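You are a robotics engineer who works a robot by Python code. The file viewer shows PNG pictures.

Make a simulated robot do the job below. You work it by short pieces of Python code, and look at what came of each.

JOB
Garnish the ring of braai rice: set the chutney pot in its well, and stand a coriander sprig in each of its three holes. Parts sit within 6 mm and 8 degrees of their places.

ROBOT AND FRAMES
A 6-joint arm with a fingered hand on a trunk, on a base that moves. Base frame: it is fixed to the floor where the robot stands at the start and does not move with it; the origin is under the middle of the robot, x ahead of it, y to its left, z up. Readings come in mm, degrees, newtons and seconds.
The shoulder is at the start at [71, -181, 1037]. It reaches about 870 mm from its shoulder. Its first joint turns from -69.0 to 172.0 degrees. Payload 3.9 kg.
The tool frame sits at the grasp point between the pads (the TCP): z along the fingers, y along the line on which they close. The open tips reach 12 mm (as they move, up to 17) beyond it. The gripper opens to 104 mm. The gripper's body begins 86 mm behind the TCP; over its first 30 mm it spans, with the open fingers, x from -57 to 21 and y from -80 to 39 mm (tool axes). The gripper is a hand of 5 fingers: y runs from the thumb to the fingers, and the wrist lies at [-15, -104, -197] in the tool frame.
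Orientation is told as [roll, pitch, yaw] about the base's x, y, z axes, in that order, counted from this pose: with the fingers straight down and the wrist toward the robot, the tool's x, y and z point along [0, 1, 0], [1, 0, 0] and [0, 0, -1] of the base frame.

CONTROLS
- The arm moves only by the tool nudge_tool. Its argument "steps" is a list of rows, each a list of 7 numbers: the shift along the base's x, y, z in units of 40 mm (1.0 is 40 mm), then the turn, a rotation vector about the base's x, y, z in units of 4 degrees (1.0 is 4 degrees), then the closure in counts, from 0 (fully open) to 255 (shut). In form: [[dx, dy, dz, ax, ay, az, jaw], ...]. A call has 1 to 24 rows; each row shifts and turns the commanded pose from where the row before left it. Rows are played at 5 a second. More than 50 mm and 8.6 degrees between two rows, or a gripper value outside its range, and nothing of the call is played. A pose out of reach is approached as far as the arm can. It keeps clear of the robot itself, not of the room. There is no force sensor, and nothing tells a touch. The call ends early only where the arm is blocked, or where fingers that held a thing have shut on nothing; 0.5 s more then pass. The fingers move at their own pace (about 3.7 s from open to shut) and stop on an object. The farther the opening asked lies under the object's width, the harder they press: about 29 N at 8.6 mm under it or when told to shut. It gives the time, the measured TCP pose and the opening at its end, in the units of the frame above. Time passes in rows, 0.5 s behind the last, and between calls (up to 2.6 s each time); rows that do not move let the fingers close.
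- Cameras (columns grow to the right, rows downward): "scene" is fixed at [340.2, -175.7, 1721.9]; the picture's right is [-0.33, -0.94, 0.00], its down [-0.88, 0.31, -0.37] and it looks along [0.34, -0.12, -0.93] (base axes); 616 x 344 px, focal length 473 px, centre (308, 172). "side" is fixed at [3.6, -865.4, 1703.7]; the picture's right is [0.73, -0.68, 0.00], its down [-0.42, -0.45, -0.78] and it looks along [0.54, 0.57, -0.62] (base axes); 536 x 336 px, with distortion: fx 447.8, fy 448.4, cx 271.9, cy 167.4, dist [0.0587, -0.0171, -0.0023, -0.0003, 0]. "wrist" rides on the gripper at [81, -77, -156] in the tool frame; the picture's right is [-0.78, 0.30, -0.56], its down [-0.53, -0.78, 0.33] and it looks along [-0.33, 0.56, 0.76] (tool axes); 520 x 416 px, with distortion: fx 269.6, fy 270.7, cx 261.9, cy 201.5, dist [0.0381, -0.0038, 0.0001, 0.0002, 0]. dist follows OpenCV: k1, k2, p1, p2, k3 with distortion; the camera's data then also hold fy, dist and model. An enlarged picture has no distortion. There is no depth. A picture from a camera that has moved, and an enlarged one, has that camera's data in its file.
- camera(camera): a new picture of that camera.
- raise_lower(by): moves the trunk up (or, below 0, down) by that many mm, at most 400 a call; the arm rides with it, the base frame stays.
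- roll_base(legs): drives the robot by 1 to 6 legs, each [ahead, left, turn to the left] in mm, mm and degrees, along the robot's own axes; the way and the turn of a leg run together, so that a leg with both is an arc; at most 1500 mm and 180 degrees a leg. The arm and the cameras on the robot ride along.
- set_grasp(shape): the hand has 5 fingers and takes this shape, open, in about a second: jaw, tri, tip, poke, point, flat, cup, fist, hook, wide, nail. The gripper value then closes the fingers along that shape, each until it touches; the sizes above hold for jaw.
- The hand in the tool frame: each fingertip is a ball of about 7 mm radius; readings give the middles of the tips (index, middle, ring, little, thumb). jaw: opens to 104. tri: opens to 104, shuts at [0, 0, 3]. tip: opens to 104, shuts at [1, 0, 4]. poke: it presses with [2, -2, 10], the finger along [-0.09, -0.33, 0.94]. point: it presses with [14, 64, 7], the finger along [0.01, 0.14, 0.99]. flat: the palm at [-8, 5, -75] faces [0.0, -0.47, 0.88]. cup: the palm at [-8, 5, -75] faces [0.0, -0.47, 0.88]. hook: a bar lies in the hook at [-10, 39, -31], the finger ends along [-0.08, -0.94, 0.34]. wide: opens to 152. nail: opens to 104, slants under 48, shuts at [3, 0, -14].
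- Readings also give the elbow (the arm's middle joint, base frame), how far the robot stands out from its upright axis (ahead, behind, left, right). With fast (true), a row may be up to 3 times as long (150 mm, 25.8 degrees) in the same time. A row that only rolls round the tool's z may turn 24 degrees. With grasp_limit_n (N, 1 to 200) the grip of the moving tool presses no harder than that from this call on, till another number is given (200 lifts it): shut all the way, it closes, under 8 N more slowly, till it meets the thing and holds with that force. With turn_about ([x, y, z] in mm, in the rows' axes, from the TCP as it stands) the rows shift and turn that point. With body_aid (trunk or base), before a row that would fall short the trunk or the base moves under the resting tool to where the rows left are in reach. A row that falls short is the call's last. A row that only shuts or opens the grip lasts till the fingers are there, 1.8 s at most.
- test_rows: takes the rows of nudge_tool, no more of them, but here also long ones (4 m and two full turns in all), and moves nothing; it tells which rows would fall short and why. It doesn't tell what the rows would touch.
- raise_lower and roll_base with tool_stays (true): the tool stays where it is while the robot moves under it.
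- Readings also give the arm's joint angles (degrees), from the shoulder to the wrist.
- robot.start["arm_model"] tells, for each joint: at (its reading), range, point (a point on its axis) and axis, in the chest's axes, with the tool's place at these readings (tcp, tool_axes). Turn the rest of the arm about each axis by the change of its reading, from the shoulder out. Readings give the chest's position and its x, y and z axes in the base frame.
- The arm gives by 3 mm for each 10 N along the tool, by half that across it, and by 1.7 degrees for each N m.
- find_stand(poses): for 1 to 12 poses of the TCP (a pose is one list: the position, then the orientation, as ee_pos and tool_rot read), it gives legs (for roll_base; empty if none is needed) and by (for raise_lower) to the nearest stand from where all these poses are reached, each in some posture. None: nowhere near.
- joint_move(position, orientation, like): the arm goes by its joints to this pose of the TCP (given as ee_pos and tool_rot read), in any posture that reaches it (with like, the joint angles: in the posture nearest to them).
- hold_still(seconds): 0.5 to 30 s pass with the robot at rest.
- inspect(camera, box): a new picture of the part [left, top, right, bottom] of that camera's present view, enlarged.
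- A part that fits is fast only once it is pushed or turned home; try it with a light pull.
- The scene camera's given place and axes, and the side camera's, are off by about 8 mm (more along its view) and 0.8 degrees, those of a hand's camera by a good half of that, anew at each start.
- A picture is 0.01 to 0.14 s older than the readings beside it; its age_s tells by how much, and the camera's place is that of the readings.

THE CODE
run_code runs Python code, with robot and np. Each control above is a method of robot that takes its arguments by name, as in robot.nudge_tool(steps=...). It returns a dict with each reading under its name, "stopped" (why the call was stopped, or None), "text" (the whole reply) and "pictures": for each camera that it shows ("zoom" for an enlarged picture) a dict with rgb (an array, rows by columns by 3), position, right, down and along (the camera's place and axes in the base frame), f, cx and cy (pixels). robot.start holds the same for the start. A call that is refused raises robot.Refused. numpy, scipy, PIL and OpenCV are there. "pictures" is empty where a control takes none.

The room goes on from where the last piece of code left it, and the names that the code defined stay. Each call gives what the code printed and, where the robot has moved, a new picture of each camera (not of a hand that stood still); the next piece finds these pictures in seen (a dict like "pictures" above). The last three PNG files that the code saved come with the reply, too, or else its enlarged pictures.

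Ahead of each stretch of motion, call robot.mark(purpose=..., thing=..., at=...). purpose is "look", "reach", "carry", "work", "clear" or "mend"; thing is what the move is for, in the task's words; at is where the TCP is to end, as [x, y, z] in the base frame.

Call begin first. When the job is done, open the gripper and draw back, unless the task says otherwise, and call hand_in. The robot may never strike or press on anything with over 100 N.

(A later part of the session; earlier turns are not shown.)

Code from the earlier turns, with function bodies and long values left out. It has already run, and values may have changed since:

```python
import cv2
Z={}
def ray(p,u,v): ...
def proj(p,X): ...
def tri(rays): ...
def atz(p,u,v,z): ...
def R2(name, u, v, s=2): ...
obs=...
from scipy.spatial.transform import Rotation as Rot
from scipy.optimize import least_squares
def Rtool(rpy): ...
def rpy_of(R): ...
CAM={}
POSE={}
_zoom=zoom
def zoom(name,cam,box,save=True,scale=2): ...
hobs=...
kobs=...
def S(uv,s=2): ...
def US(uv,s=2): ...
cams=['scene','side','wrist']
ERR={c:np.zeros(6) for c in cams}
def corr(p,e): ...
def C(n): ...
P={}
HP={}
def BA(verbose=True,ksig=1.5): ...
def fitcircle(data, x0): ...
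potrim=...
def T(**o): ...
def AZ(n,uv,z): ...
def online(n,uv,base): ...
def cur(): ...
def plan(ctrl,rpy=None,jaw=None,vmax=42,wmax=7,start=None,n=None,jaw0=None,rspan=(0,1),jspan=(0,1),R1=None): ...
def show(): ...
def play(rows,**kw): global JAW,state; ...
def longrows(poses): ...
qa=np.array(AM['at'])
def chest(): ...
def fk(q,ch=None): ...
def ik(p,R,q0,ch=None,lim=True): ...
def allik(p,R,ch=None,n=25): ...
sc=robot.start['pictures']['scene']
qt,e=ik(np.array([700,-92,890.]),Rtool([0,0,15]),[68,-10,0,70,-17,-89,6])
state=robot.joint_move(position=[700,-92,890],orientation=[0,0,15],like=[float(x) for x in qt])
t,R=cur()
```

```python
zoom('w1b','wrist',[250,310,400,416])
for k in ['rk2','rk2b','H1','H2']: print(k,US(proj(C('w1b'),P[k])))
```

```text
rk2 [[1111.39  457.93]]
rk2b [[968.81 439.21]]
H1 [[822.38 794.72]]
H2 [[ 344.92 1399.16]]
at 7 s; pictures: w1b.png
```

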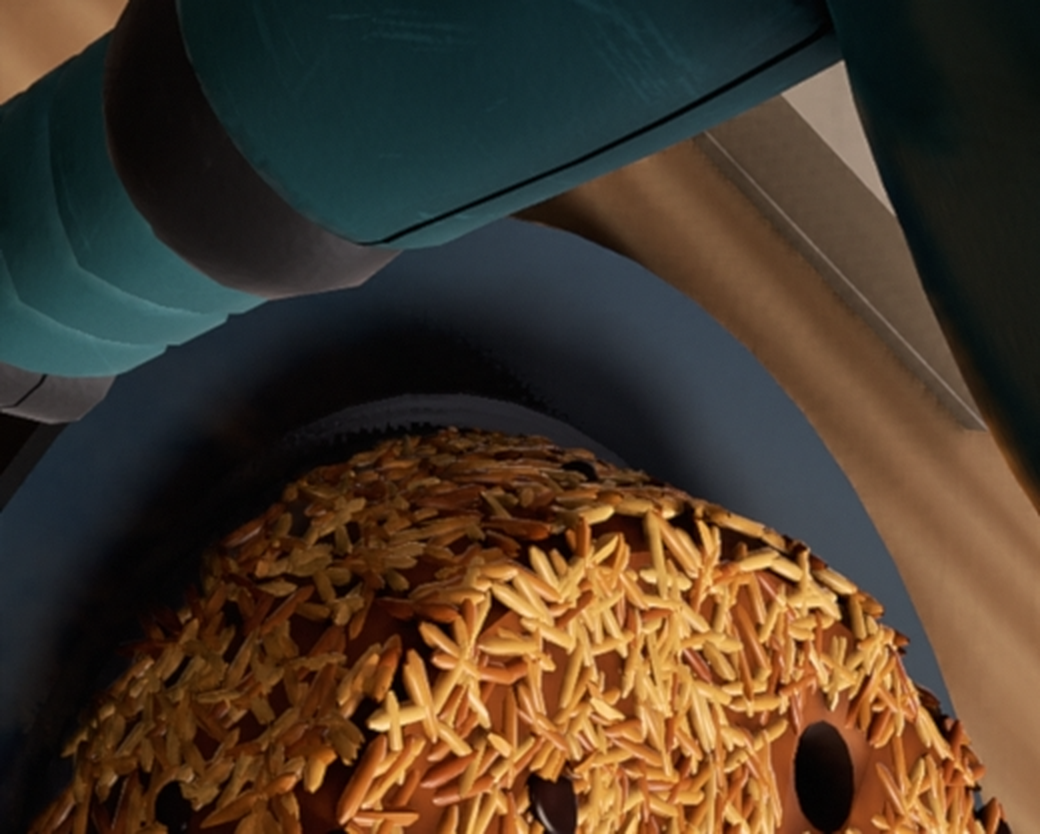

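```python
obs['rk1']['w1']=(495,307);obs['S2']['w1']=(788,511);obs['H1']['w1b']=(824,780);obs['rk2b']['w1b']=(966,430);obs['rk1b']['w1']=(434,352)
obs['rk4']={'w1':(597,193),'pot_wr':(491,113)}
hobs['scr1']['c1']=(427,393);hobs['scr2']['c1']=(575,306);hobs['scr3']['c1']=(636,384)
hobs['scr4']={'hand_sc':(692,567),'c1':(483,475),'hand_si':(441,76)}
kobs+=[('s1',(345,460),[0.5,-60,2]),('s1',(516,228),[-24.5,-7.4,-55.3]),('s1',(551,224),[-35.9,-7.6,-60.7]),('w1',(591,297),[7.9,57.4,3.3]),('w1',(671,351),[-9,58.5,4])]
potrim.append(('w1',[(400,437),(268,590),(556,610),(440,760),(305,478),(510,493),(315,705),(525,708)]))
CIRC={'pot':[potrim,np.array([715,-86,845,28.])]}
DP={}
def pkey(n): return tuple(POSE[n][0])
def posed(n,d=None):
    t,R=POSE[n];d=DP.get(pkey(n),np.zeros(6)) if d is None else d
    return t+d[:3],Rot.from_rotvec(np.radians(d[3:])).as_matrix()@R
def camfull(n,e,d=None):
    q=corr(Z[n],e)
    if CAM[n]=='wrist':
        t,R=POSE[n];t2,R2_=posed(n,d);D=R2_@R.T
        q['position']=t2+D@(q['position']-t)
        for a in('right','down','along'): q[a]=D@q[a]
    return q
def C(n): return camfull(n,ERR[CAM[n]])
def BA(verbose=True,ksig=2.5):
    names=list(obs);hn=list(hobs);cn=list(CIRC)
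    keys=sorted({pkey(n) for o in list(obs.values())+list(hobs.values()) for n in o}|{pkey(k[0]) for k in kobs})
    x0=list(np.concatenate([ERR[c] for c in cams]))
    for k in names: x0+=list(tri([ray(C(n),*S(uv)) for n,uv in obs[k].items()])[0])
    ih=len(x0)
    for k in hn:
        rs=[]
        for n,uv in hobs[k].items():
            o,d=ray(C(n),*S(uv));t,R=POSE[n];rs.append((R.T@(o-t),R.T@d))
        x0+=list(tri(rs)[0])
    ic=len(x0)
    for k in cn: x0+=list(CIRC[k][1])
    ip=len(x0);x0+=[0]*6*len(keys)
    def res(x,lab=False):
        E={c:x[6*i:6*i+6] for i,c in enumerate(cams)};out=[];L=[];cc={};pp={}
        D={k:x[ip+6*i:ip+6*i+6] for i,k in enumerate(keys)}
        def cam(n):
            if n not in cc: cc[n]=camfull(n,E[CAM[n]],D.get(pkey(n),np.zeros(6)))
            return cc[n]
        def ps(n):
            if n not in pp: pp[n]=posed(n,D[pkey(n)])
            return pp[n]
        def e(n,uv,X):
            c=cam(n);V=X-c['position'];a=V@c['along'];s=S(uv)
            return np.array([V@c['right']-(s[0]-c['cx'])/c['f']*a,V@c['down']-(s[1]-c['cy'])/c['f']*a])
        for c in cams:
            s=np.array([4,4,7,.5,.5,.5])*(0.55 if c=='wrist' else 1);out+=list(E[c]/s)
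        for k in keys: out+=list(D[k]/np.array([.3,.3,.3,.07,.07,.07]))
        PP={k:x[18+3*i:21+3*i] for i,k in enumerate(names)}
        for k in names:
            for n,uv in obs[k].items():
                r=e(n,uv,PP[k]);out+=list(r/0.35);L.append((k,n,r))
        for i,k in enumerate(hn):
            for n,uv in hobs[k].items():
                t,R=ps(n);r=e(n,uv,t+R@x[ih+3*i:ih+3*i+3]);out+=list(r/0.5);L.append((k,n,r))
        for n,uv,p in kobs:
            t,R=ps(n);r=e(n,uv,t+R@np.array(p));out+=list(r/ksig);L.append(('tip',n,r))
        for i,k in enumerate(cn):
            c=x[ic+4*i:ic+4*i+4]
            for n,pts in CIRC[k][0]:
                for uv in pts:
                    X=atz(cam(n),*S(uv),c[2]);out.append((np.hypot(X[0]-c[0],X[1]-c[1])-c[3])/0.5)
        for grp in (['H1','H2','H3'],['S1','S2','S3','O1','O2','rk1','rk2','rk3','rk4'],['sk','tg','b1','b2','b3'],['c1','c2','c3']):
            z=np.array([PP[k][2] for k in grp]);out+=list((z-z.mean())/0.3)
        return L if lab else np.array(out)
    s=least_squares(res,np.array(x0),loss='soft_l1',f_scale=2,max_nfev=15)
    for i,c in enumerate(cams): ERR[c]=s.x[6*i:6*i+6]
    for i,k in enumerate(names): P[k]=s.x[18+3*i:21+3*i]
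    for i,k in enumerate(hn): HP[k]=s.x[ih+3*i:ih+3*i+3]
    for i,k in enumerate(cn): CIRC[k][1]=s.x[ic+4*i:ic+4*i+4]
    for i,k in enumerate(keys): DP[k]=s.x[ip+6*i:ip+6*i+6]
    sd=np.sqrt(np.diag(np.linalg.inv(s.jac.T@s.jac)))
    if verbose:
        print(ERR,s.cost)
        for i,k in enumerate(names):
            if k[0] in 'HS' or k=='rk1b': print(k,P[k],sd[18+3*i:21+3*i])
        print({k:CIRC[k][1] for k in cn},list(DP.values()))
        for k,n,r in res(s.x,True):
            if np.linalg.norm(r)>0.8: print('res',k,n,r)
BA()
```

```text
{'scene': array([-2.02, -0.51,  3.8 ,  0.01,  0.02,  0.24]), 'side': array([ 0.24, -4.7 , -6.46,  0.21, -0.04,  0.1 ]), 'wrist': array([ 1.84, -1.81,  3.29, -0.02,  0.24,  0.21])} 61.243170174050725
H1 [ 701.31 -296.3   833.57] [1.19 0.94 1.31]
H2 [ 616.02 -246.41  833.59] [1.11 0.9  1.32]
H3 [ 615.37 -345.27  833.55] [1.18 0.93 1.32]
S1 [825.14 -94.24 811.32] [1.29 0.96 1.49]
S2 [ 824.81 -159.3   811.32] [1.27 0.96 1.47]
S3 [ 823.8  -289.32  811.36] [1.35 1.01 1.48]
rk1b [800.94 -69.53 782.04] [1.33 0.95 1.64]
{'pot': array([717.23, -87.33, 844.64,  28.08])} [array([ 0.03, -0.03, -0.04,  0.  , -0.04, -0.05]), array([-0.04,  0.01,  0.02, -0.01,  0.04,  0.03])]
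res b2 tray_sc [ 0.98 -0.02]
res scr4 hand_sc [-0.48 -1.67]
res scr4 c1 [ 1.71 -0.06]
res scr4 hand_si [-4.32 -0.27]
res tip hand_si [ 0.65 -0.83]
res tip hand_si [0.83 0.33]
res tip hand_si [ 1.32 -0.16]
res tip hand_si [0.58 0.73]
res tip tray_wr [1.42 0.44]
res tip tray_wr [ 1.11 -0.59]
res tip tray_wr [1.32 0.71]
res tip hand_wr [ 1.12 -2.99]
res tip s1 [-1.94 -0.69]
res tip s1 [-1.39 -0.28]
res tip s1 [-1.53  0.18]
at 7 s; pictures: none, as the robot has not moved
```

```python
del hobs['scr4']['hand_si'];BA(False)
Wc=(P['H1']+P['H2']+P['H3'])/3;pot=CIRC['pot'][1].copy();print(Wc,pot)
for n,uv in [('ring_si',(535,259)),('ring_sc',(615,249)),('ring_wr',(570,350))]:
    print(n,[(z,round(float(np.linalg.norm((AZ(n,uv,z)-Wc)[:2])),1)) for z in (784,787,790,793)])
rows=plan([[pot[0],pot[1],875],[pot[0],pot[1],pot[2]-3]],rpy=[0,0,15],jaw=70,vmax=14)
print(len(rows));play(rows)
zoom('w2','wrist',[165,160,345,330]);zoom('s2','side',[228,145,318,205])
```

```text
[ 644.04 -295.86  833.81] [716.98 -87.19 844.95  28.08]
ring_si [(784, 38.2), (787, 35.3), (790, 32.4), (793, 29.5)]
ring_sc [(784, 34.8), (787, 33.7), (790, 32.5), (793, 31.3)]
ring_wr [(784, 36.6), (787, 34.0), (790, 31.4), (793, 28.8)]
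7
{'stopped': None, 'clock': 9.0, 'ee_pos': [717.2, -88.1, 841.9], 'tool_rot': [0.0, -0.1, 15.1], 'opening': 73.2, 'fingertips': [[8.8, 43.7, 4.1], [-8.6, 44.8, 4.4], [-24.5, -7.4, -55.3], [-35.5, -8.8, -62.7], [-0.1, -43.8, 2.3]], 'joint angles': [69.2, -14.6, 0.0, 72.4, -4.9, -91.7, -7.5], 'elbow': [350.9, -97.6, 882.1], 'chest position': [35.9, -0.5, 1047.0]}
at 9 s; pictures: scene, wrist, side, w2.png, s2.png
```

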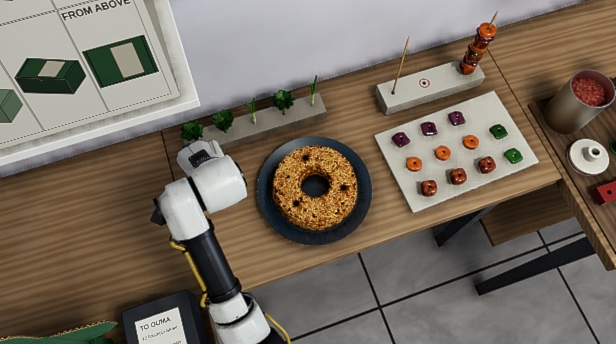

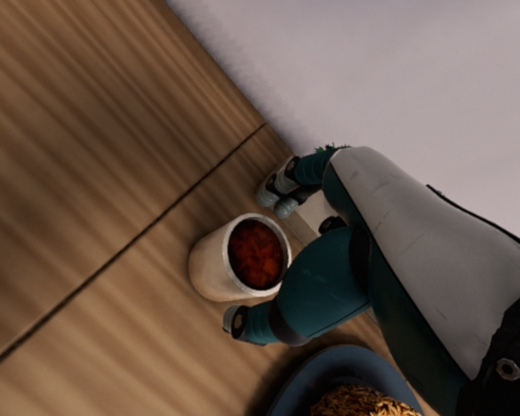

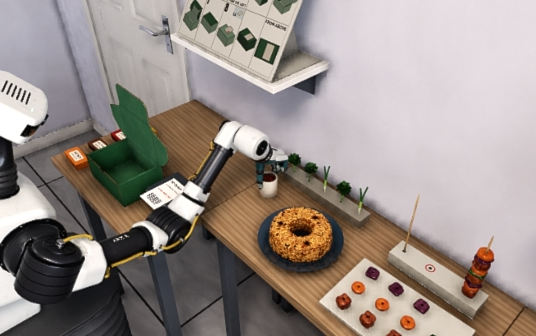

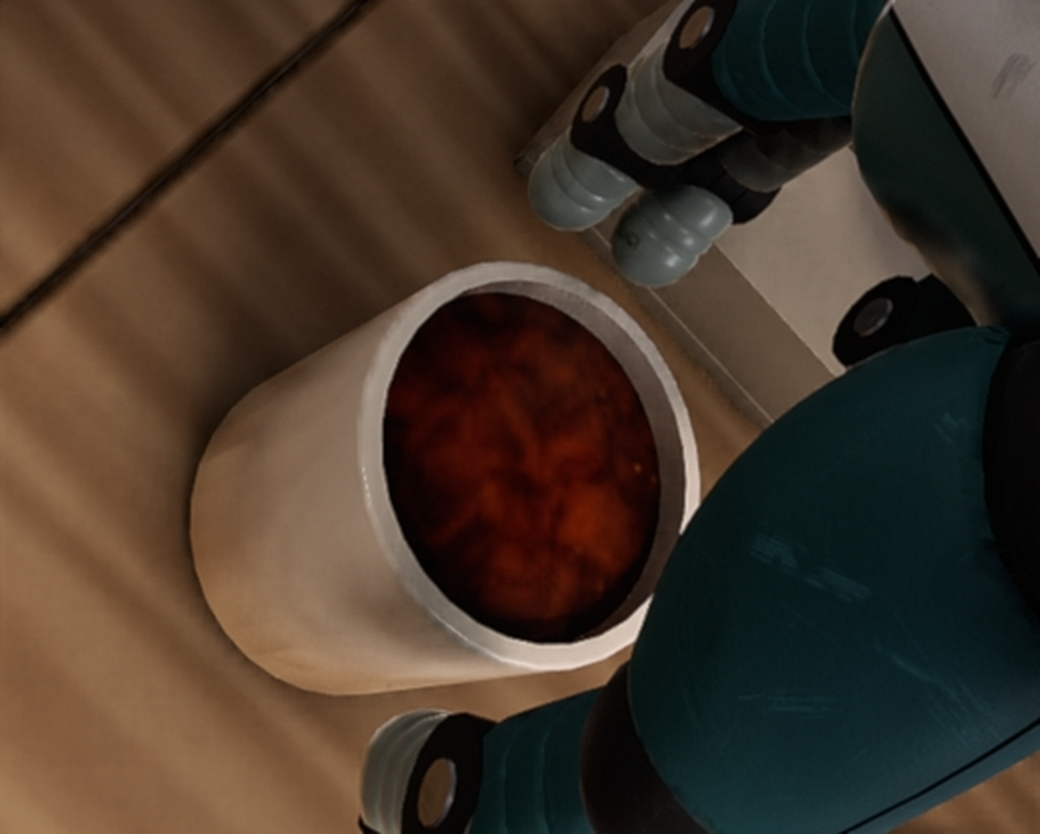

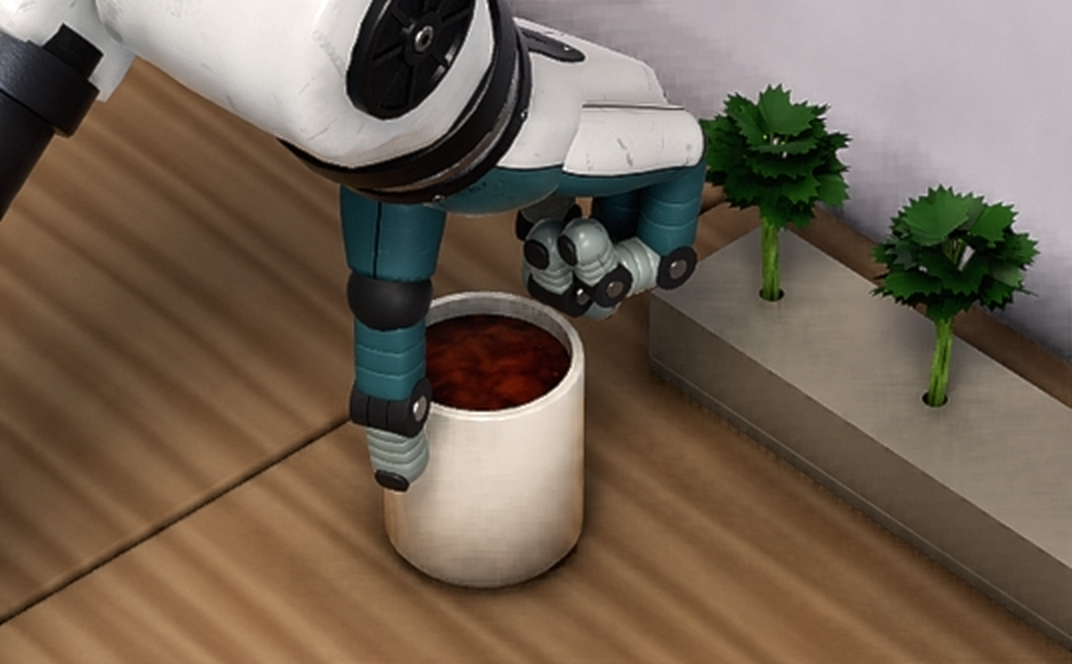

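```python
potrim.append(('w2',[(500,261),(357,440),(700,490),(545,672),(400,310),(630,315),(412,600)]))
print(fitcircle(potrim[-2:],pot))
t,R=cur()
for f in state['fingertips']: print(US(proj(C('w2'),t+R@f)),US(proj(C('s2'),t+R@f)))
play([[0,0.8/40,-1.5/40,0,0,0,85],[0,0,0,0,0,0,255],[0,0,0,0,0,0,255]],grasp_limit_n=12)
zoom('w3','wrist',[165,160,345,330]);zoom('s3','side',[228,145,318,205])
```

```text
(array([723.42, -89.84, 833.88,  29.83]), np.float64(0.8105607773318049))
[[568.51 203.76]] [[541.34 281.94]]
[[651.82 255.91]] [[596.03 300.81]]
[[969.97 540.84]] [[547.27 250.03]]
[[1089.54  587.84]] [[580.04 244.23]]
[[429.46 790.57]] [[399.92 459.52]]
{'stopped': None, 'clock': 11.1, 'ee_pos': [717.3, -87.9, 840.3], 'tool_rot': [0.0, -0.1, 15.1], 'opening': 48.7, 'fingertips': [[8.6, 29.9, 4.0], [-9.1, 29.8, 4.2], [-25.2, -6.8, -61.3], [-36.2, -8.1, -67.8], [-0.5, -34.0, 2.5]], 'joint angles': [69.1, -14.6, 0.0, 72.2, -4.9, -91.4, -7.5], 'elbow': [349.8, -100.3, 880.9], 'chest position': [36.1, -0.5, 1047.0]}
at 11 s; pictures: scene, wrist, side, w3.png, s3.png
```

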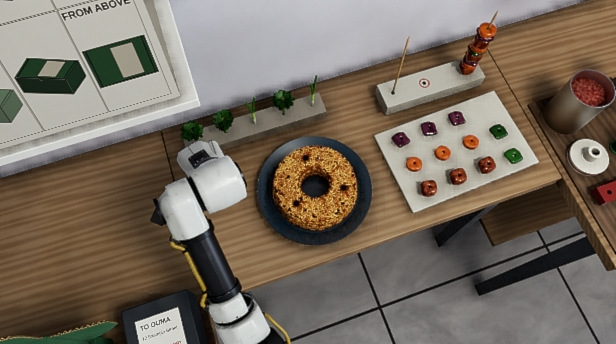

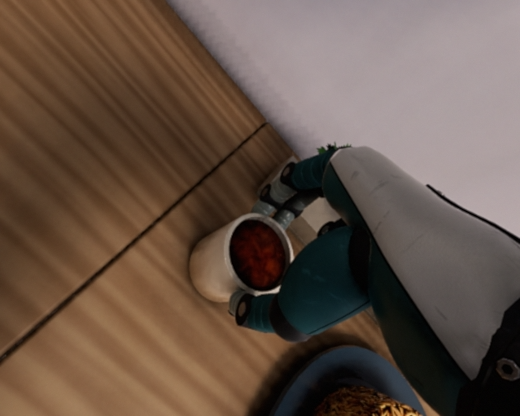

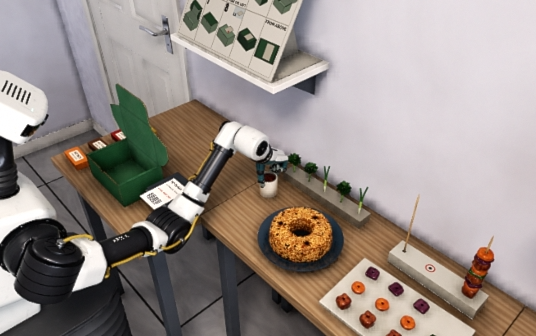

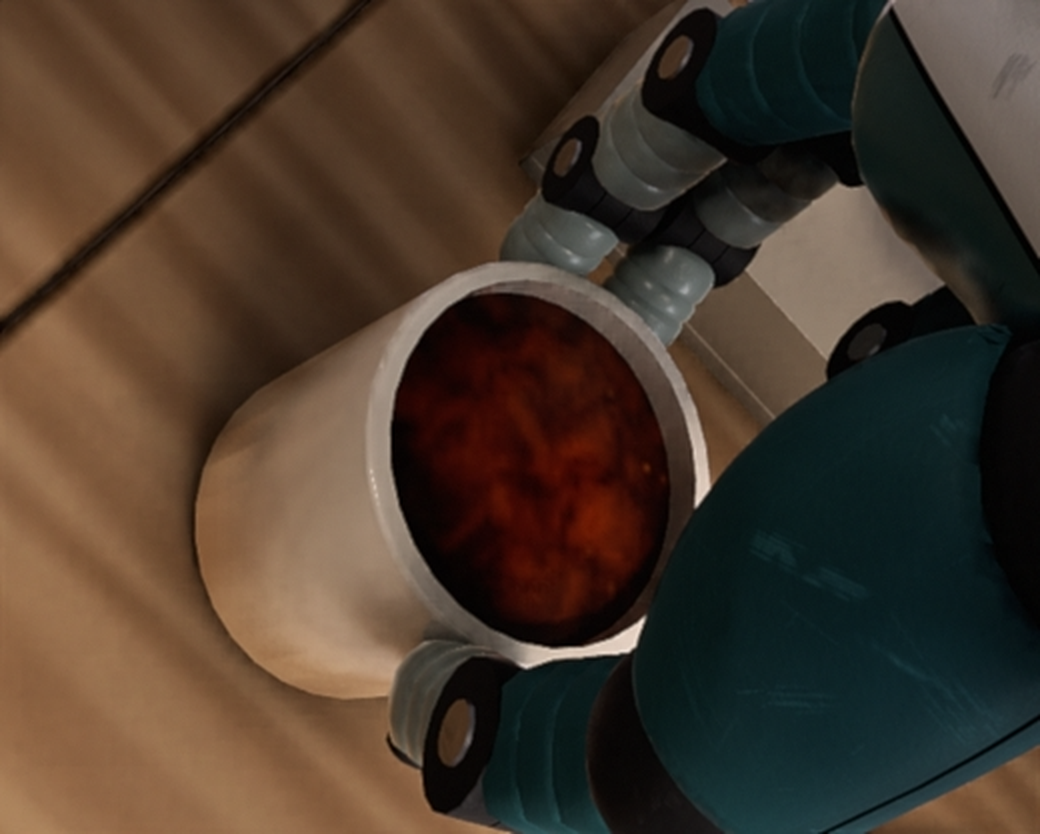

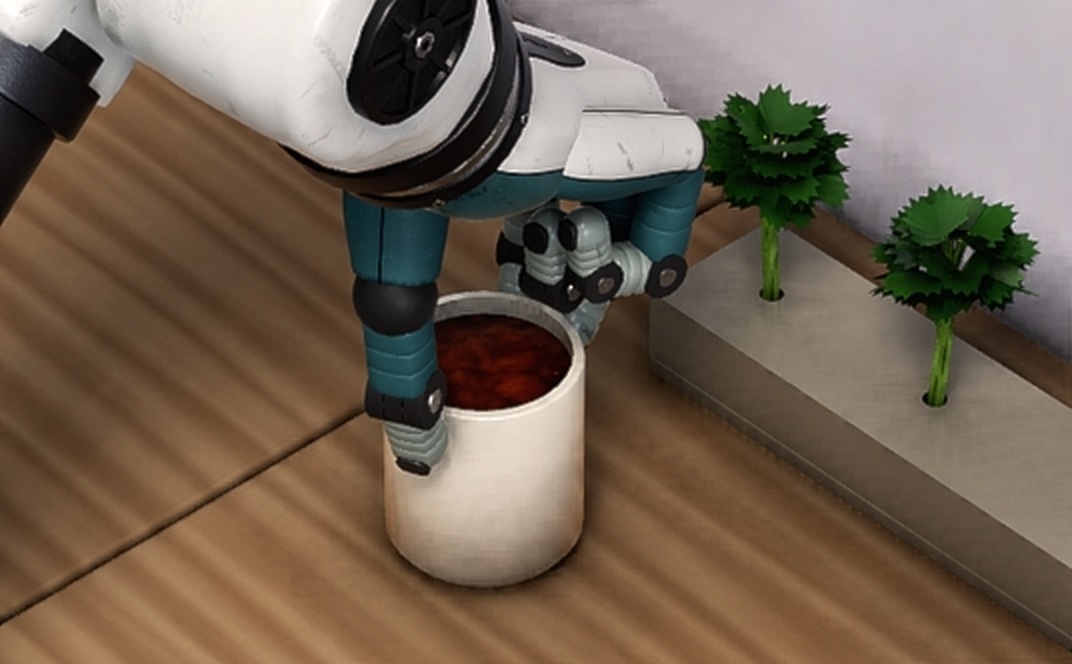

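```python
t,R=cur();off=t[:2]-pot[:2];print(off)
tgt=[Wc[0]+off[0],Wc[1]+off[1],904]
rows=plan([[t[0],t[1],920],[t[0]-5,t[1]-15,935],[tgt[0],tgt[1],920],tgt],vmax=26)
pp=t+np.cumsum(np.array(rows)[:,:3]*40,0);print(np.c_[pp,np.linalg.norm(pp[:,:2]-Wc[:2],axis=1)])
r=robot.test_rows(steps=rows);print(r['text'])
if 'would fall short' not in r['text']:
    robot.mark(purpose='carry',thing='chutney pot',at=[float(tgt[0]),float(tgt[1]),848])
    play(rows)
    zoom('w4','wrist',[130,170,330,360]);zoom('s4','side',[255,180,347,260]);zoom('c4','scene',[255,130,375,240])
```

```text
[ 0.32 -0.71]
[[ 717.29  -87.92  845.22  220.46]
 [ 717.14  -88.38  858.33  219.99]
 [ 715.99  -91.7   879.31  216.47]
 [ 711.83 -103.72  900.03  203.75]
 [ 704.85 -123.74  912.19  182.55]
 [ 696.98 -146.27  917.99  158.68]
 [ 688.91 -169.37  920.5   134.22]
 [ 680.79 -192.58  921.07  109.63]
 [ 672.66 -215.79  920.31   85.04]
 [ 664.55 -238.94  918.47   60.51]
 [ 656.48 -261.99  915.49   36.09]
 [ 649.55 -281.75  911.53   15.15]
 [ 645.44 -293.47  907.39    2.77]
 [ 644.35 -296.57  904.      0.77]]
every row is in reach
fingertips at the last pose, as now bent (base frame): [[670.0, -279.0, 900.0], [675.0, -296.0, 900.0], [643.0, -321.0, 965.0], [645.0, -332.0, 971.0], [611.0, -304.0, 901.0]]
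{'stopped': None, 'clock': 14.2, 'ee_pos': [644.9, -296.2, 905.6], 'tool_rot': [0.0, -0.1, 15.1], 'opening': 47.2, 'fingertips': [[8.6, 29.9, 4.0], [-9.1, 29.8, 4.2], [-25.4, -3.7, -65.7], [-37.6, -5.6, -69.7], [-0.5, -34.0, 2.5]], 'joint angles': [67.1, 15.6, 0.0, 93.7, 25.4, -110.5, -7.9], 'elbow': [343.8, -271.6, 871.5], 'chest position': [36.1, -3.0, 1046.4]}
at 14 s; pictures: scene, wrist, side, w4.png, s4.png, c4.png
```

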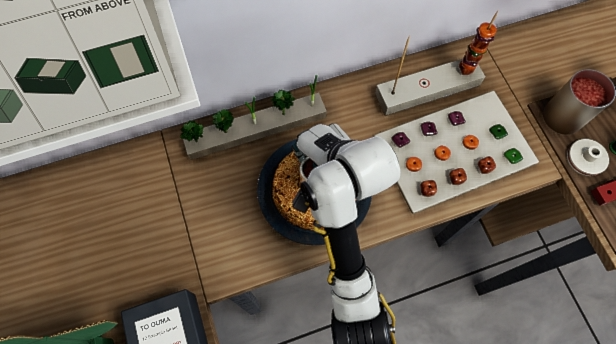

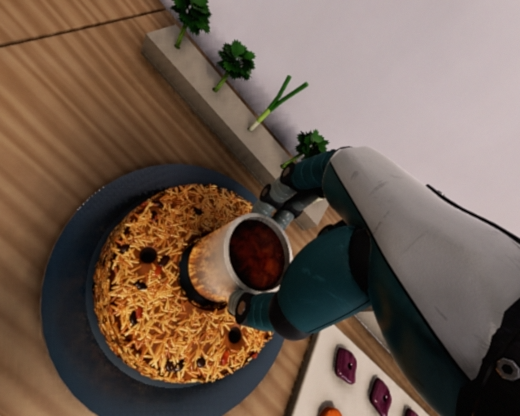

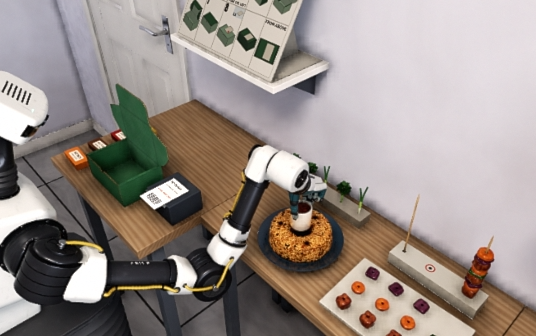

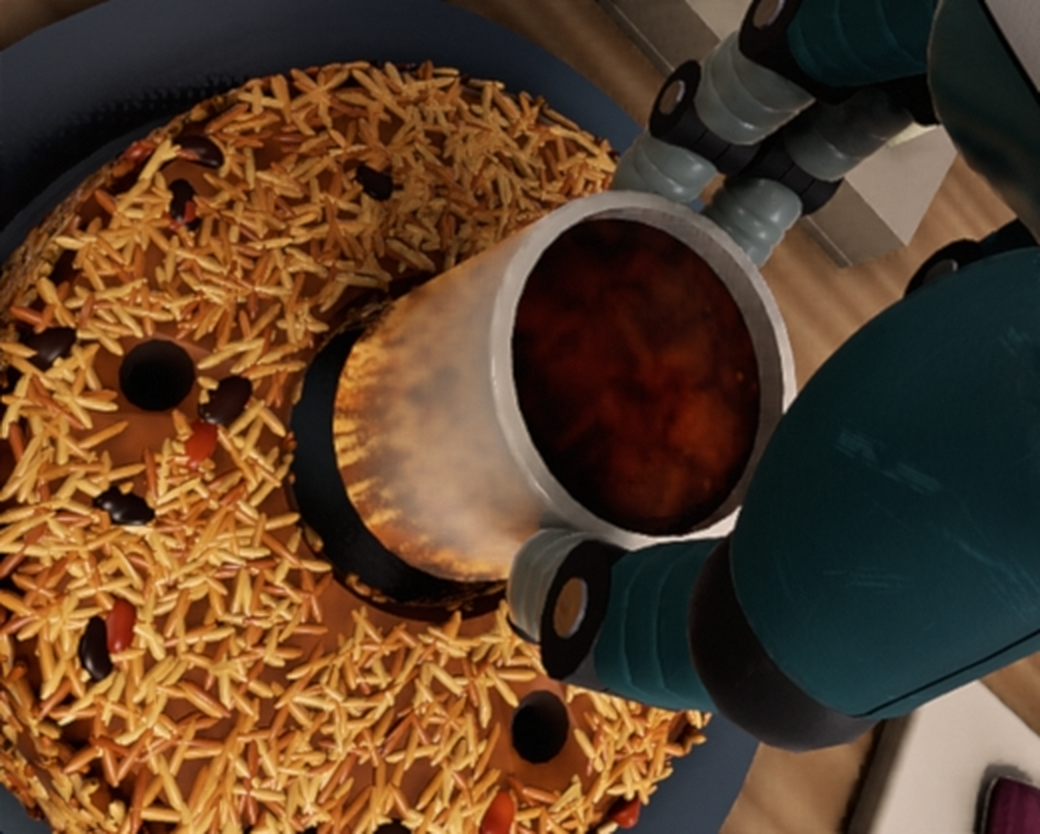

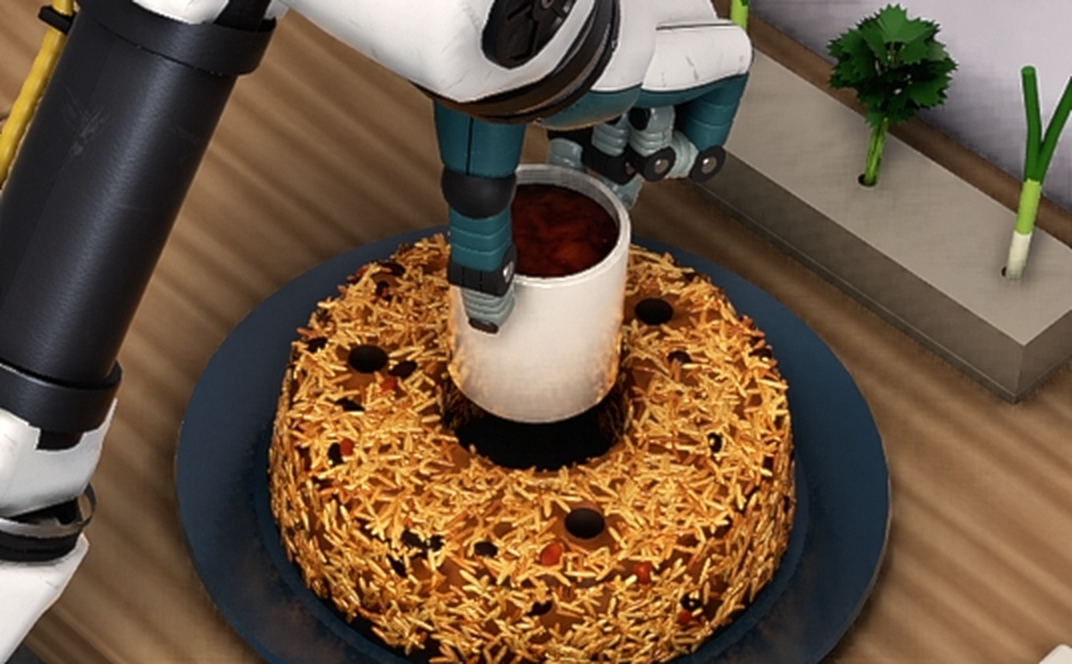

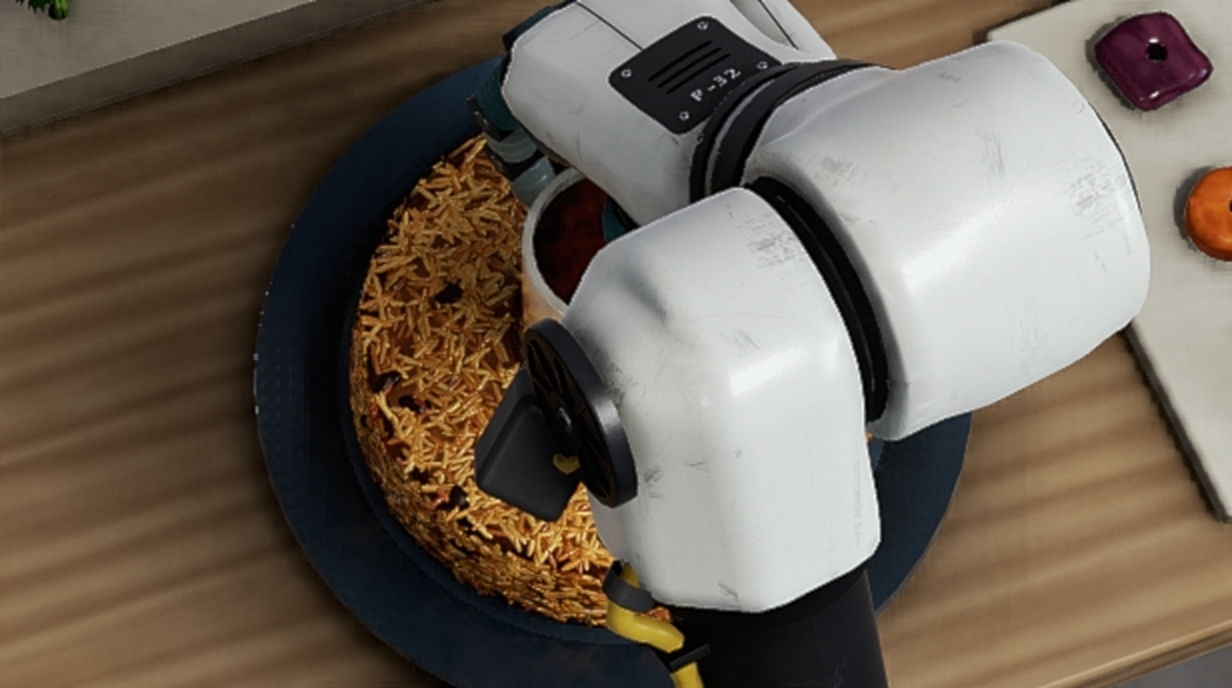

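```python
obs['H2']['w4']=(157,375);obs['H3']['w4']=(540,727);obs['rk2']['w4']=(905,246);obs['rk2b']['w4']=(843,268)
obs['H1']['s4']=(654,311);obs['H2']['s4']=(367,358);obs['H3']['s4']=(585,523)
hobs['scr1']['c4']=(627,73);hobs['scr2']['c4']=(703,25);hobs['scr3']['c4']=(762,65);hobs['scr4']['c4']=(685,116)
def tool_from_wrist(z):
    # tool pose that belongs to a wrist picture, from the start's relation
    w0=robot.start['pictures']['wrist'];M0=np.c_[w0['right'],w0['down'],w0['along']];M=np.c_[z['right'],z['down'],z['along']]
    D=M@M0.T;return z['position']+D@(np.array(robot.start['ee_pos'])-w0['position']),rpy_of(D@Rtool(robot.start['tool_rot']))
for n in('w1','w2','w3','w4'): print(n,tool_from_wrist(Z[n]),POSE[n][0])
BA()
Wc=(P['H1']+P['H2']+P['H3'])/3;print('well',Wc)
rim4=[('w4',[(622,191),(490,350),(796,385),(655,550),(530,230),(735,240),(545,505)]),('s4',[(631,228),(545,287),(545,164),(610,185),(605,268)]),('c4',[(522,240),(545,187),(545,298)])]
print('rim',fitcircle(rim4,[644,-296,910,28]))
print('bottom',fitcircle([('w4',[(332,430),(345,490),(400,555),(470,581),(348,360)]),('s4',[(535,423),(480,407),(590,407),(460,387)])],[644,-296,848,27]))
zoom('w4b','wrist',[135,0,345,180])
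for k in ['rk1','rk4','S1','S2','O1','S3','o1a','o1b']: print(k,US(proj(C('w4b'),P[k])))
```

```text
w1 (array([702.19, -92.68, 889.15]), array([-0.1 , -0.19, 15.07])) [700.5 -91.6 890.3]
w2 (array([718.07, -86.69, 841.88]), array([-0.07, -0.31, 15.14])) [717.2 -88.1 841.9]
w3 (array([718.22, -86.73, 840.25]), array([-0.08, -0.22, 15.13])) [717.3 -87.9 840.3]
w4 (array([ 647.32, -295.04,  905.9 ]), array([-0.06, -0.26, 15.12])) [ 644.9 -296.2  905.6]
{'scene': array([-3.89, -0.23,  3.18,  0.05,  0.06,  0.07]), 'side': array([ 2.77, -4.89, -6.98,  0.22, -0.18, -0.06]), 'wrist': array([ 1.74, -1.75,  3.34,  0.03,  0.2 ,  0.03])} 63.78058157917886
H1 [ 702.4  -295.38  833.09] [1.1  0.9  1.28]
H2 [ 617.03 -245.49  832.88] [1.02 0.86 1.28]
H3 [ 616.75 -344.69  832.86] [1.08 0.88 1.27]
S1 [825.52 -92.68 811.07] [1.21 0.92 1.41]
S2 [ 825.4  -157.83  811.1 ] [1.18 0.91 1.39]
S3 [ 824.92 -287.98  811.13] [1.24 0.95 1.4 ]
rk1b [801.16 -68.16 781.81] [1.24 0.92 1.56]
{'pot': array([717.51, -86.  , 844.15,  28.17])} [array([ 0.07, -0.2 ,  0.05,  0.01, -0.15, -0.03]), array([ 0.04,  0.73, -0.14,  0.07, -0.02,  0.11]), array([-0.52,  0.31, -0.25, -0.14,  0.21, -0.06])]
res b2 tray_sc [ 1.07 -0.02]
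res rk2b rack_sc [-0.2  -0.94]
res scr3 c4 [0.79 0.13]
res tip hand_si [-0.06 -0.95]
res tip hand_si [-0.05  0.82]
res tip tray_wr [1.72 0.62]
res tip tray_wr [ 1.39 -0.36]
res tip tray_wr [1.58 0.99]
res tip hand_wr [ 1.06 -2.91]
res tip s1 [-1.83 -0.58]
res tip s1 [-1.2  0. ]
res tip s1 [-1.37  0.49]
well [ 645.39 -295.18  832.94]
rim (array([ 646.16, -294.04,  908.34,   27.86]), np.float64(1.040909809195373))
bottom (array([ 645.32, -293.48,  847.54,   27.47]), np.float64(0.5871095464590255))
rk1 [[ 83.34 157.42]]
rk4 [[221.47 113.34]]
S1 [[225.74 213.54]]
S2 [[401.47 412.27]]
O1 [[564.86 599.26]]
S3 [[718.47 771.71]]
o1a [[752.62 351.88]]
o1b [[834.05 385.95]]
at 14 s; pictures: w4b.png
```

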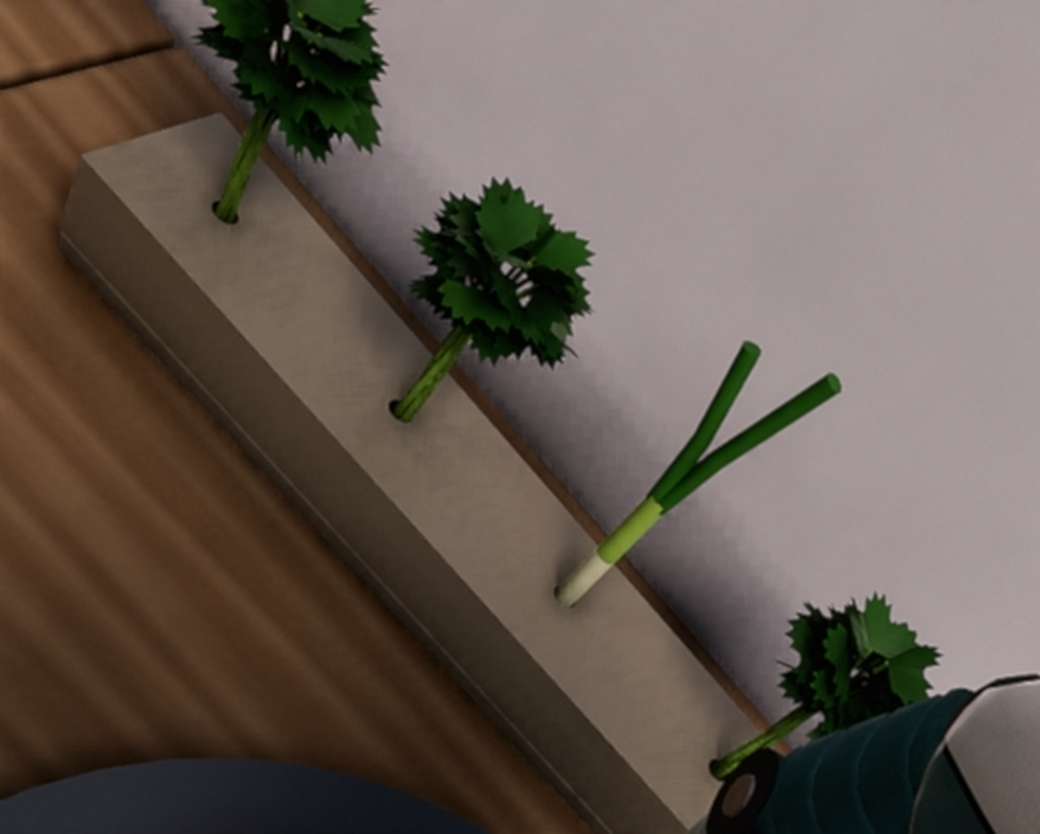

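```python
r=robot.camera(camera='wrist');print(r.keys(),r['text']);print(tool_from_wrist(r['pictures']['wrist']))
print(tool_from_wrist(Z['w4b']),tool_from_wrist(seen['wrist']) if 'wrist' in seen else None, state['pictures'].keys())
if 'wrist' in state['pictures']: print(tool_from_wrist(state['pictures']['wrist']))
for n in ('ring_wr','w1','w1b','w2','w3','w4','w4b'):
    t,R=POSE[n];print(n,R.T@(Z[n]['position']-t),np.round(R.T@Z[n]['along'],4).tolist())
zoom('w5','wrist',[130,170,330,360],save=False);zoom('s5','side',[255,180,347,260],save=False)
for a,b,sl in (('w4','w5',np.s_[100:400,0:140]),('s4','s5',np.s_[20:200,220:320])):
    g=lambda n:cv2.cvtColor(Z[n]['rgb'],cv2.COLOR_RGB2GRAY)[sl].astype('float32')
    print(cv2.phaseCorrelate(g(a),g(b)))
```

```text
dict_keys(['stopped', 'text', 'taken', 'pictures']) taken
(array([ 647.32, -295.04,  905.9 ]), array([-0.06, -0.26, 15.12]))
(array([ 647.32, -295.04,  905.9 ]), array([-0.06, -0.26, 15.12])) (array([ 647.32, -295.04,  905.9 ]), array([-0.06, -0.26, 15.12])) dict_keys([])
ring_wr [  82.    -78.93 -156.24] [-0.3336, 0.552, 0.7643]
w1 [  80.82  -77.77 -154.84] [-0.3352, 0.553, 0.7628]
w1b [  80.82  -77.77 -154.84] [-0.3352, 0.553, 0.7628]
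w2 [  83.26  -78.35 -155.84] [-0.3341, 0.5551, 0.7618]
w3 [  83.08  -78.09 -155.94] [-0.3344, 0.5537, 0.7627]
w4 [  82.62  -76.76 -156.23] [-0.3342, 0.5543, 0.7623]
w4b [  82.62  -76.76 -156.23] [-0.3342, 0.5543, 0.7623]
((0.0017067945297100096, -0.0009712493296092362), 0.995270641291583)
((0.00952190492758831, 0.010496591184818271), 1.000201281706492)
at 14 s; pictures: 054_zoom.png, 055_zoom.png
```

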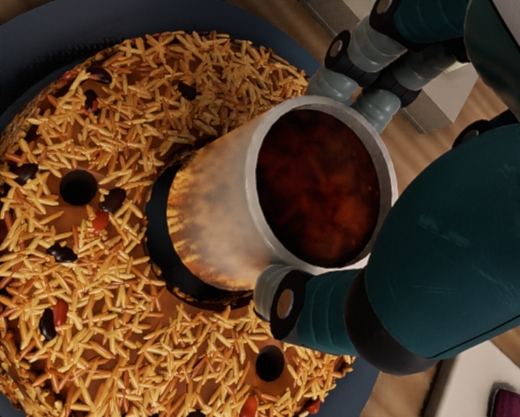

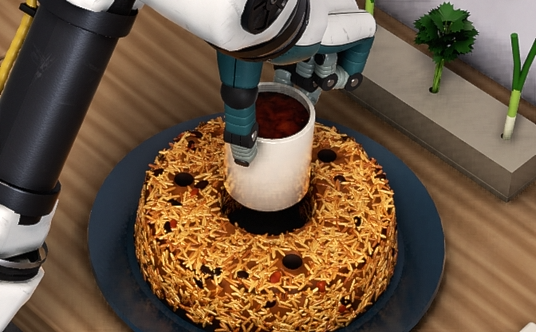

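```python
for k,uv in {'rk1':(83,156),'rk4':(221,112),'S1':(225,212),'S2':(400,410),'O1':(565,597),'S3':(720,770),'o1a':(751,349),'o1b':(832,383)}.items(): obs[k]['w4b']=uv
t,R=cur()
rows=plan([t+[-0.3,-1.5,-4],t+[-0.3,-1.5,-8],t+[-0.3,-1.5,-57.7]],vmax=9)
play(rows)
zoom('w6','wrist',[130,170,330,360]);zoom('s6','side',[255,180,347,260])
```

```text
{'stopped': None, 'clock': 16.4, 'ee_pos': [643.0, -296.8, 851.0], 'tool_rot': [-0.1, -0.2, 15.1], 'opening': 47.2, 'fingertips': [[8.6, 29.9, 4.0], [-9.1, 29.8, 4.2], [-25.4, -3.7, -65.7], [-37.6, -5.6, -69.7], [-0.5, -34.0, 2.5]], 'joint angles': [59.4, 16.4, 0.0, 95.2, 25.8, -104.1, -8.5], 'elbow': [319.6, -277.1, 839.1], 'chest position': [36.4, -2.5, 1045.8]}
at 16 s; pictures: scene, wrist, side, w6.png, s6.png
```

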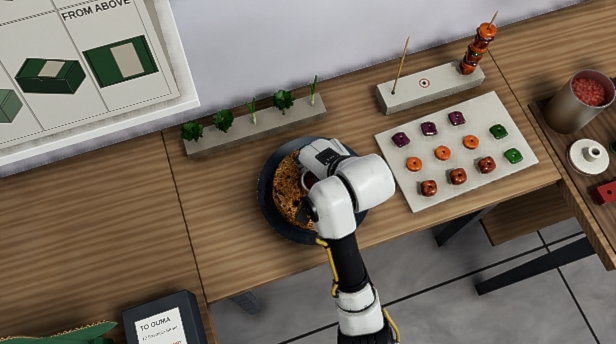

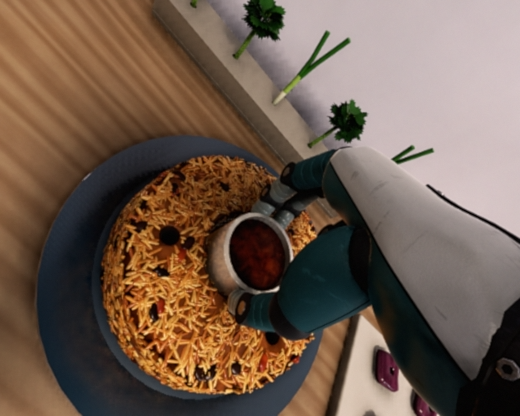

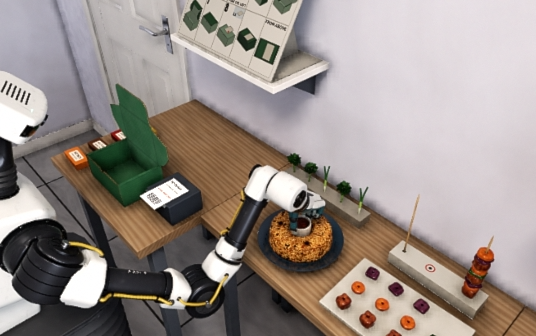

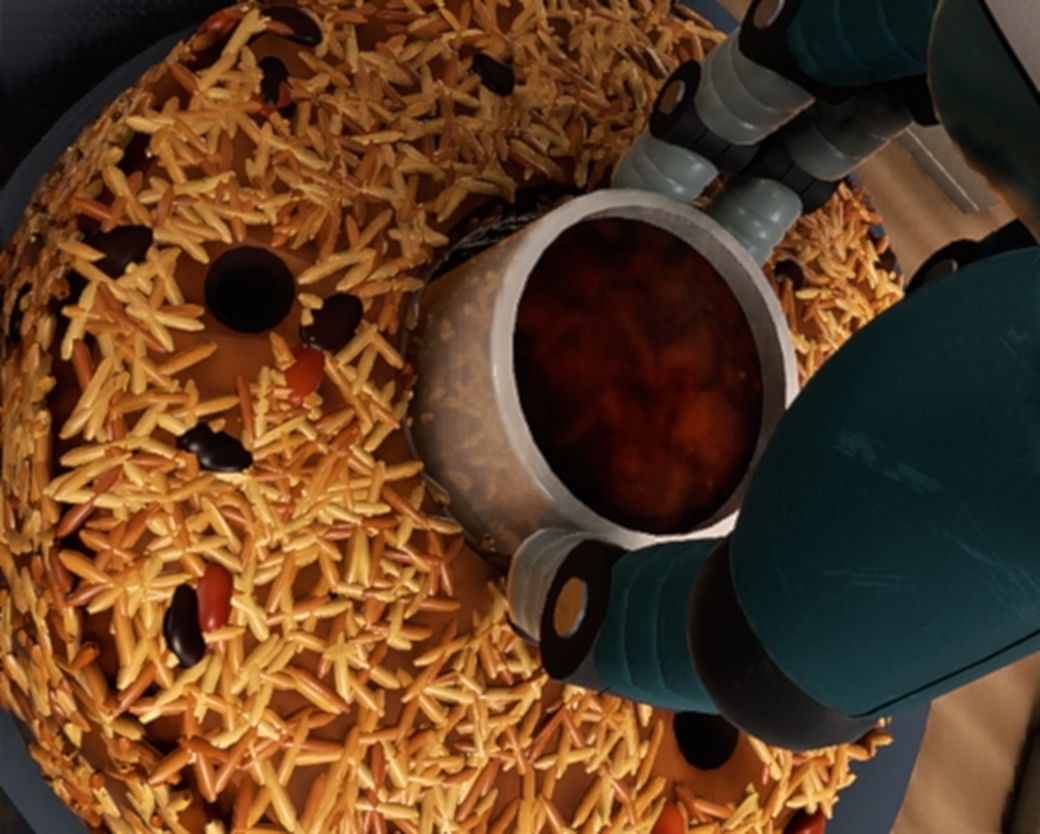

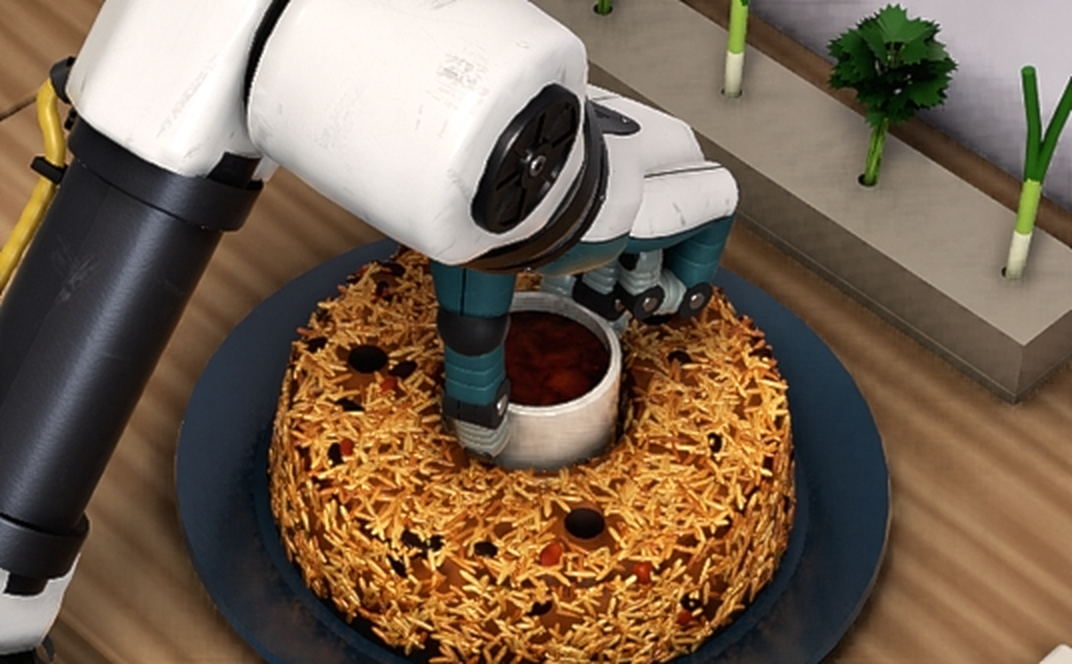

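```python
# better pose model: both readings are noisy views of one rigid pose
wn=[n for n in Z if CAM[n]=='wrist']
uniq={pkey(n):n for n in wn}
MT=np.array([81.4,-77.4,-156.])
MR=Rot.from_matrix([POSE[n][1].T@np.c_[Z[n]['right'],Z[n]['down'],Z[n]['along']] for n in uniq.values()]).mean().as_matrix()
def fuse(t,R,z):
    Rc=np.c_[z['right'],z['down'],z['along']]@MR.T
    Rm=Rot.from_matrix([R,Rc]).mean().as_matrix()
    return (t+z['position']-Rm@MT)/2,Rm
def setw(n):
    t,R=POSE[n];Z[n]=dict(Z[n]);Z[n]['position']=t+R@MT;Z[n]['right'],Z[n]['down'],Z[n]['along']=(R@MR).T
fz={k:fuse(*POSE[n],Z[n]) for k,n in uniq.items()}
for n in list(Z):
    POSE[n]=fz[pkey(n)]
    if CAM[n]=='wrist': setw(n)
_fc={}
def cur():
    k=state['clock']
    if k not in _fc: _fc[k]=fuse(np.array(state['ee_pos'],float),Rtool(state['tool_rot']),robot.camera(camera='wrist')['pictures']['wrist'])
    return _fc[k][0].copy(),_fc[k][1].copy()
def zoom(name,cam,box,save=True,scale=2):
    POSE[name]=cur();_zoom(name,cam,[int(round(b)) for b in box],save,scale);CAM[name]=cam
    if cam=='wrist': setw(name)
obs['H2']['w6']=(249,290);obs['rk2b']['w6']=(966,213)
DP.clear();BA()
Wc=(P['H1']+P['H2']+P['H3'])/3;print('well',Wc,cur()[0])
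rim6=[('w6',[(624,189),(491,348),(798,383),(657,549),(531,228),(737,238),(546,503)]),('s6',[(622,355),(535,417),(535,292),(601,313),(596,397)])]
print('rim',fitcircle(rim6,[644,-296,850,28]),fitcircle(rim4,[644,-296,910,28]))
for n,uv in [('ring_si',(535,259)),('ring_sc',(615,249)),('ring_wr',(570,350))]:
    print(n,[(z,round(float(np.linalg.norm((AZ(n,uv,z)-Wc)[:2])),1)) for z in (787,790,793)])
```

```text
{'scene': array([-3.16,  1.72,  4.38,  0.13,  0.04,  0.08]), 'side': array([ 0.83, -4.02, -5.1 ,  0.24, -0.11, -0.1 ]), 'wrist': array([ 1.2 , -0.85,  3.22,  0.02,  0.2 ,  0.04])} 43.34516639964143
H1 [ 701.44 -295.47  833.63] [1.03 0.85 1.2 ]
H2 [ 616.1  -245.89  833.54] [0.96 0.81 1.21]
H3 [ 615.81 -344.73  833.5 ] [1.01 0.84 1.2 ]
S1 [824.51 -93.13 811.53] [1.1  0.86 1.29]
S2 [ 824.4  -158.09  811.53] [1.08 0.85 1.27]
S3 [ 823.91 -288.16  811.67] [1.14 0.89 1.28]
rk1b [800.41 -68.54 782.01] [1.13 0.87 1.43]
{'pot': array([716.66, -86.46, 844.47,  28.1 ])} [array([ 0.18, -0.17,  0.06,  0.04, -0.07, -0.01]), array([-0.23, -0.12, -0.09, -0.01,  0.02, -0.04]), array([-0.31,  0.25, -0.31, -0.03,  0.04, -0.  ]), array([-0.02,  0.33,  0.01, -0.02, -0.01,  0.06])]
res b2 tray_sc [ 1.03 -0.  ]
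res rk2b rack_sc [-0.16 -0.83]
res tip hand_si [-0.4  -1.27]
res tip tray_wr [1.12 0.85]
res tip tray_wr [ 0.85 -0.08]
res tip tray_wr [1.11 1.3 ]
res tip hand_wr [ 0.39 -2.01]
res tip s1 [-1.19 -0.28]
res tip s1 [-0.59  0.69]
res tip w1 [0.58 1.02]
well [ 644.45 -295.36  833.56] [ 643.28 -296.64  850.88]
rim (array([ 643.38, -295.82,  854.3 ,   27.92]), np.float64(1.107667702594167)) (array([ 644.69, -294.32,  909.  ,   27.8 ]), np.float64(0.8806497206795889))
ring_si [(787, 35.0), (790, 32.1), (793, 29.2)]
ring_sc [(787, 33.6), (790, 32.5), (793, 31.3)]
ring_wr [(787, 33.9), (790, 31.3), (793, 28.7)]
at 16 s; pictures: none, as the robot has not moved
```

```python
t,R=cur()
robot.mark(purpose='clear',thing='chutney pot',at=[660,-296,900])
rows=[[0,0,0,0,0,0,85]]+plan([t+[0,0,35],[660,-296,900]],jaw0=85,jaw=20,vmax=16)
play(rows)
state=robot.set_grasp(shape='tip');JAW=0;show()
zoom('w7','wrist',[130,140,400,370]);zoom('s7','side',[265,170,357,245])
```

```text
{'stopped': None, 'clock': 18.8, 'ee_pos': [660.0, -296.8, 894.7], 'tool_rot': [-0.1, 0.0, 15.2], 'opening': 96.9, 'fingertips': [[8.9, 54.9, 3.9], [-8.9, 54.0, 3.9], [-24.9, -6.7, -54.7], [-36.6, -8.1, -62.3], [-0.3, -54.7, 3.0]], 'joint angles': [67.9, 14.8, 0.0, 89.1, 24.0, -107.2, -9.7], 'elbow': [348.6, -265.3, 877.0], 'chest position': [35.5, -2.5, 1045.8]}
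{'stopped': None, 'clock': 19.7, 'ee_pos': [659.9, -296.7, 894.7], 'tool_rot': [-0.1, -0.1, 15.2], 'opening': 94.9, 'fingertips': [[0.0, 53.7, 4.0], [-8.7, -2.8, -41.4], [-24.9, -6.7, -54.7], [-36.6, -8.1, -62.3], [-0.5, -59.1, 1.7]], 'joint angles': [67.9, 14.8, 0.0, 89.2, 24.0, -107.1, -9.7], 'elbow': [351.2, -266.0, 875.1], 'chest position': [35.4, -2.6, 1045.8]}
at 20 s; pictures: scene, wrist, side, w7.png, s7.png
```

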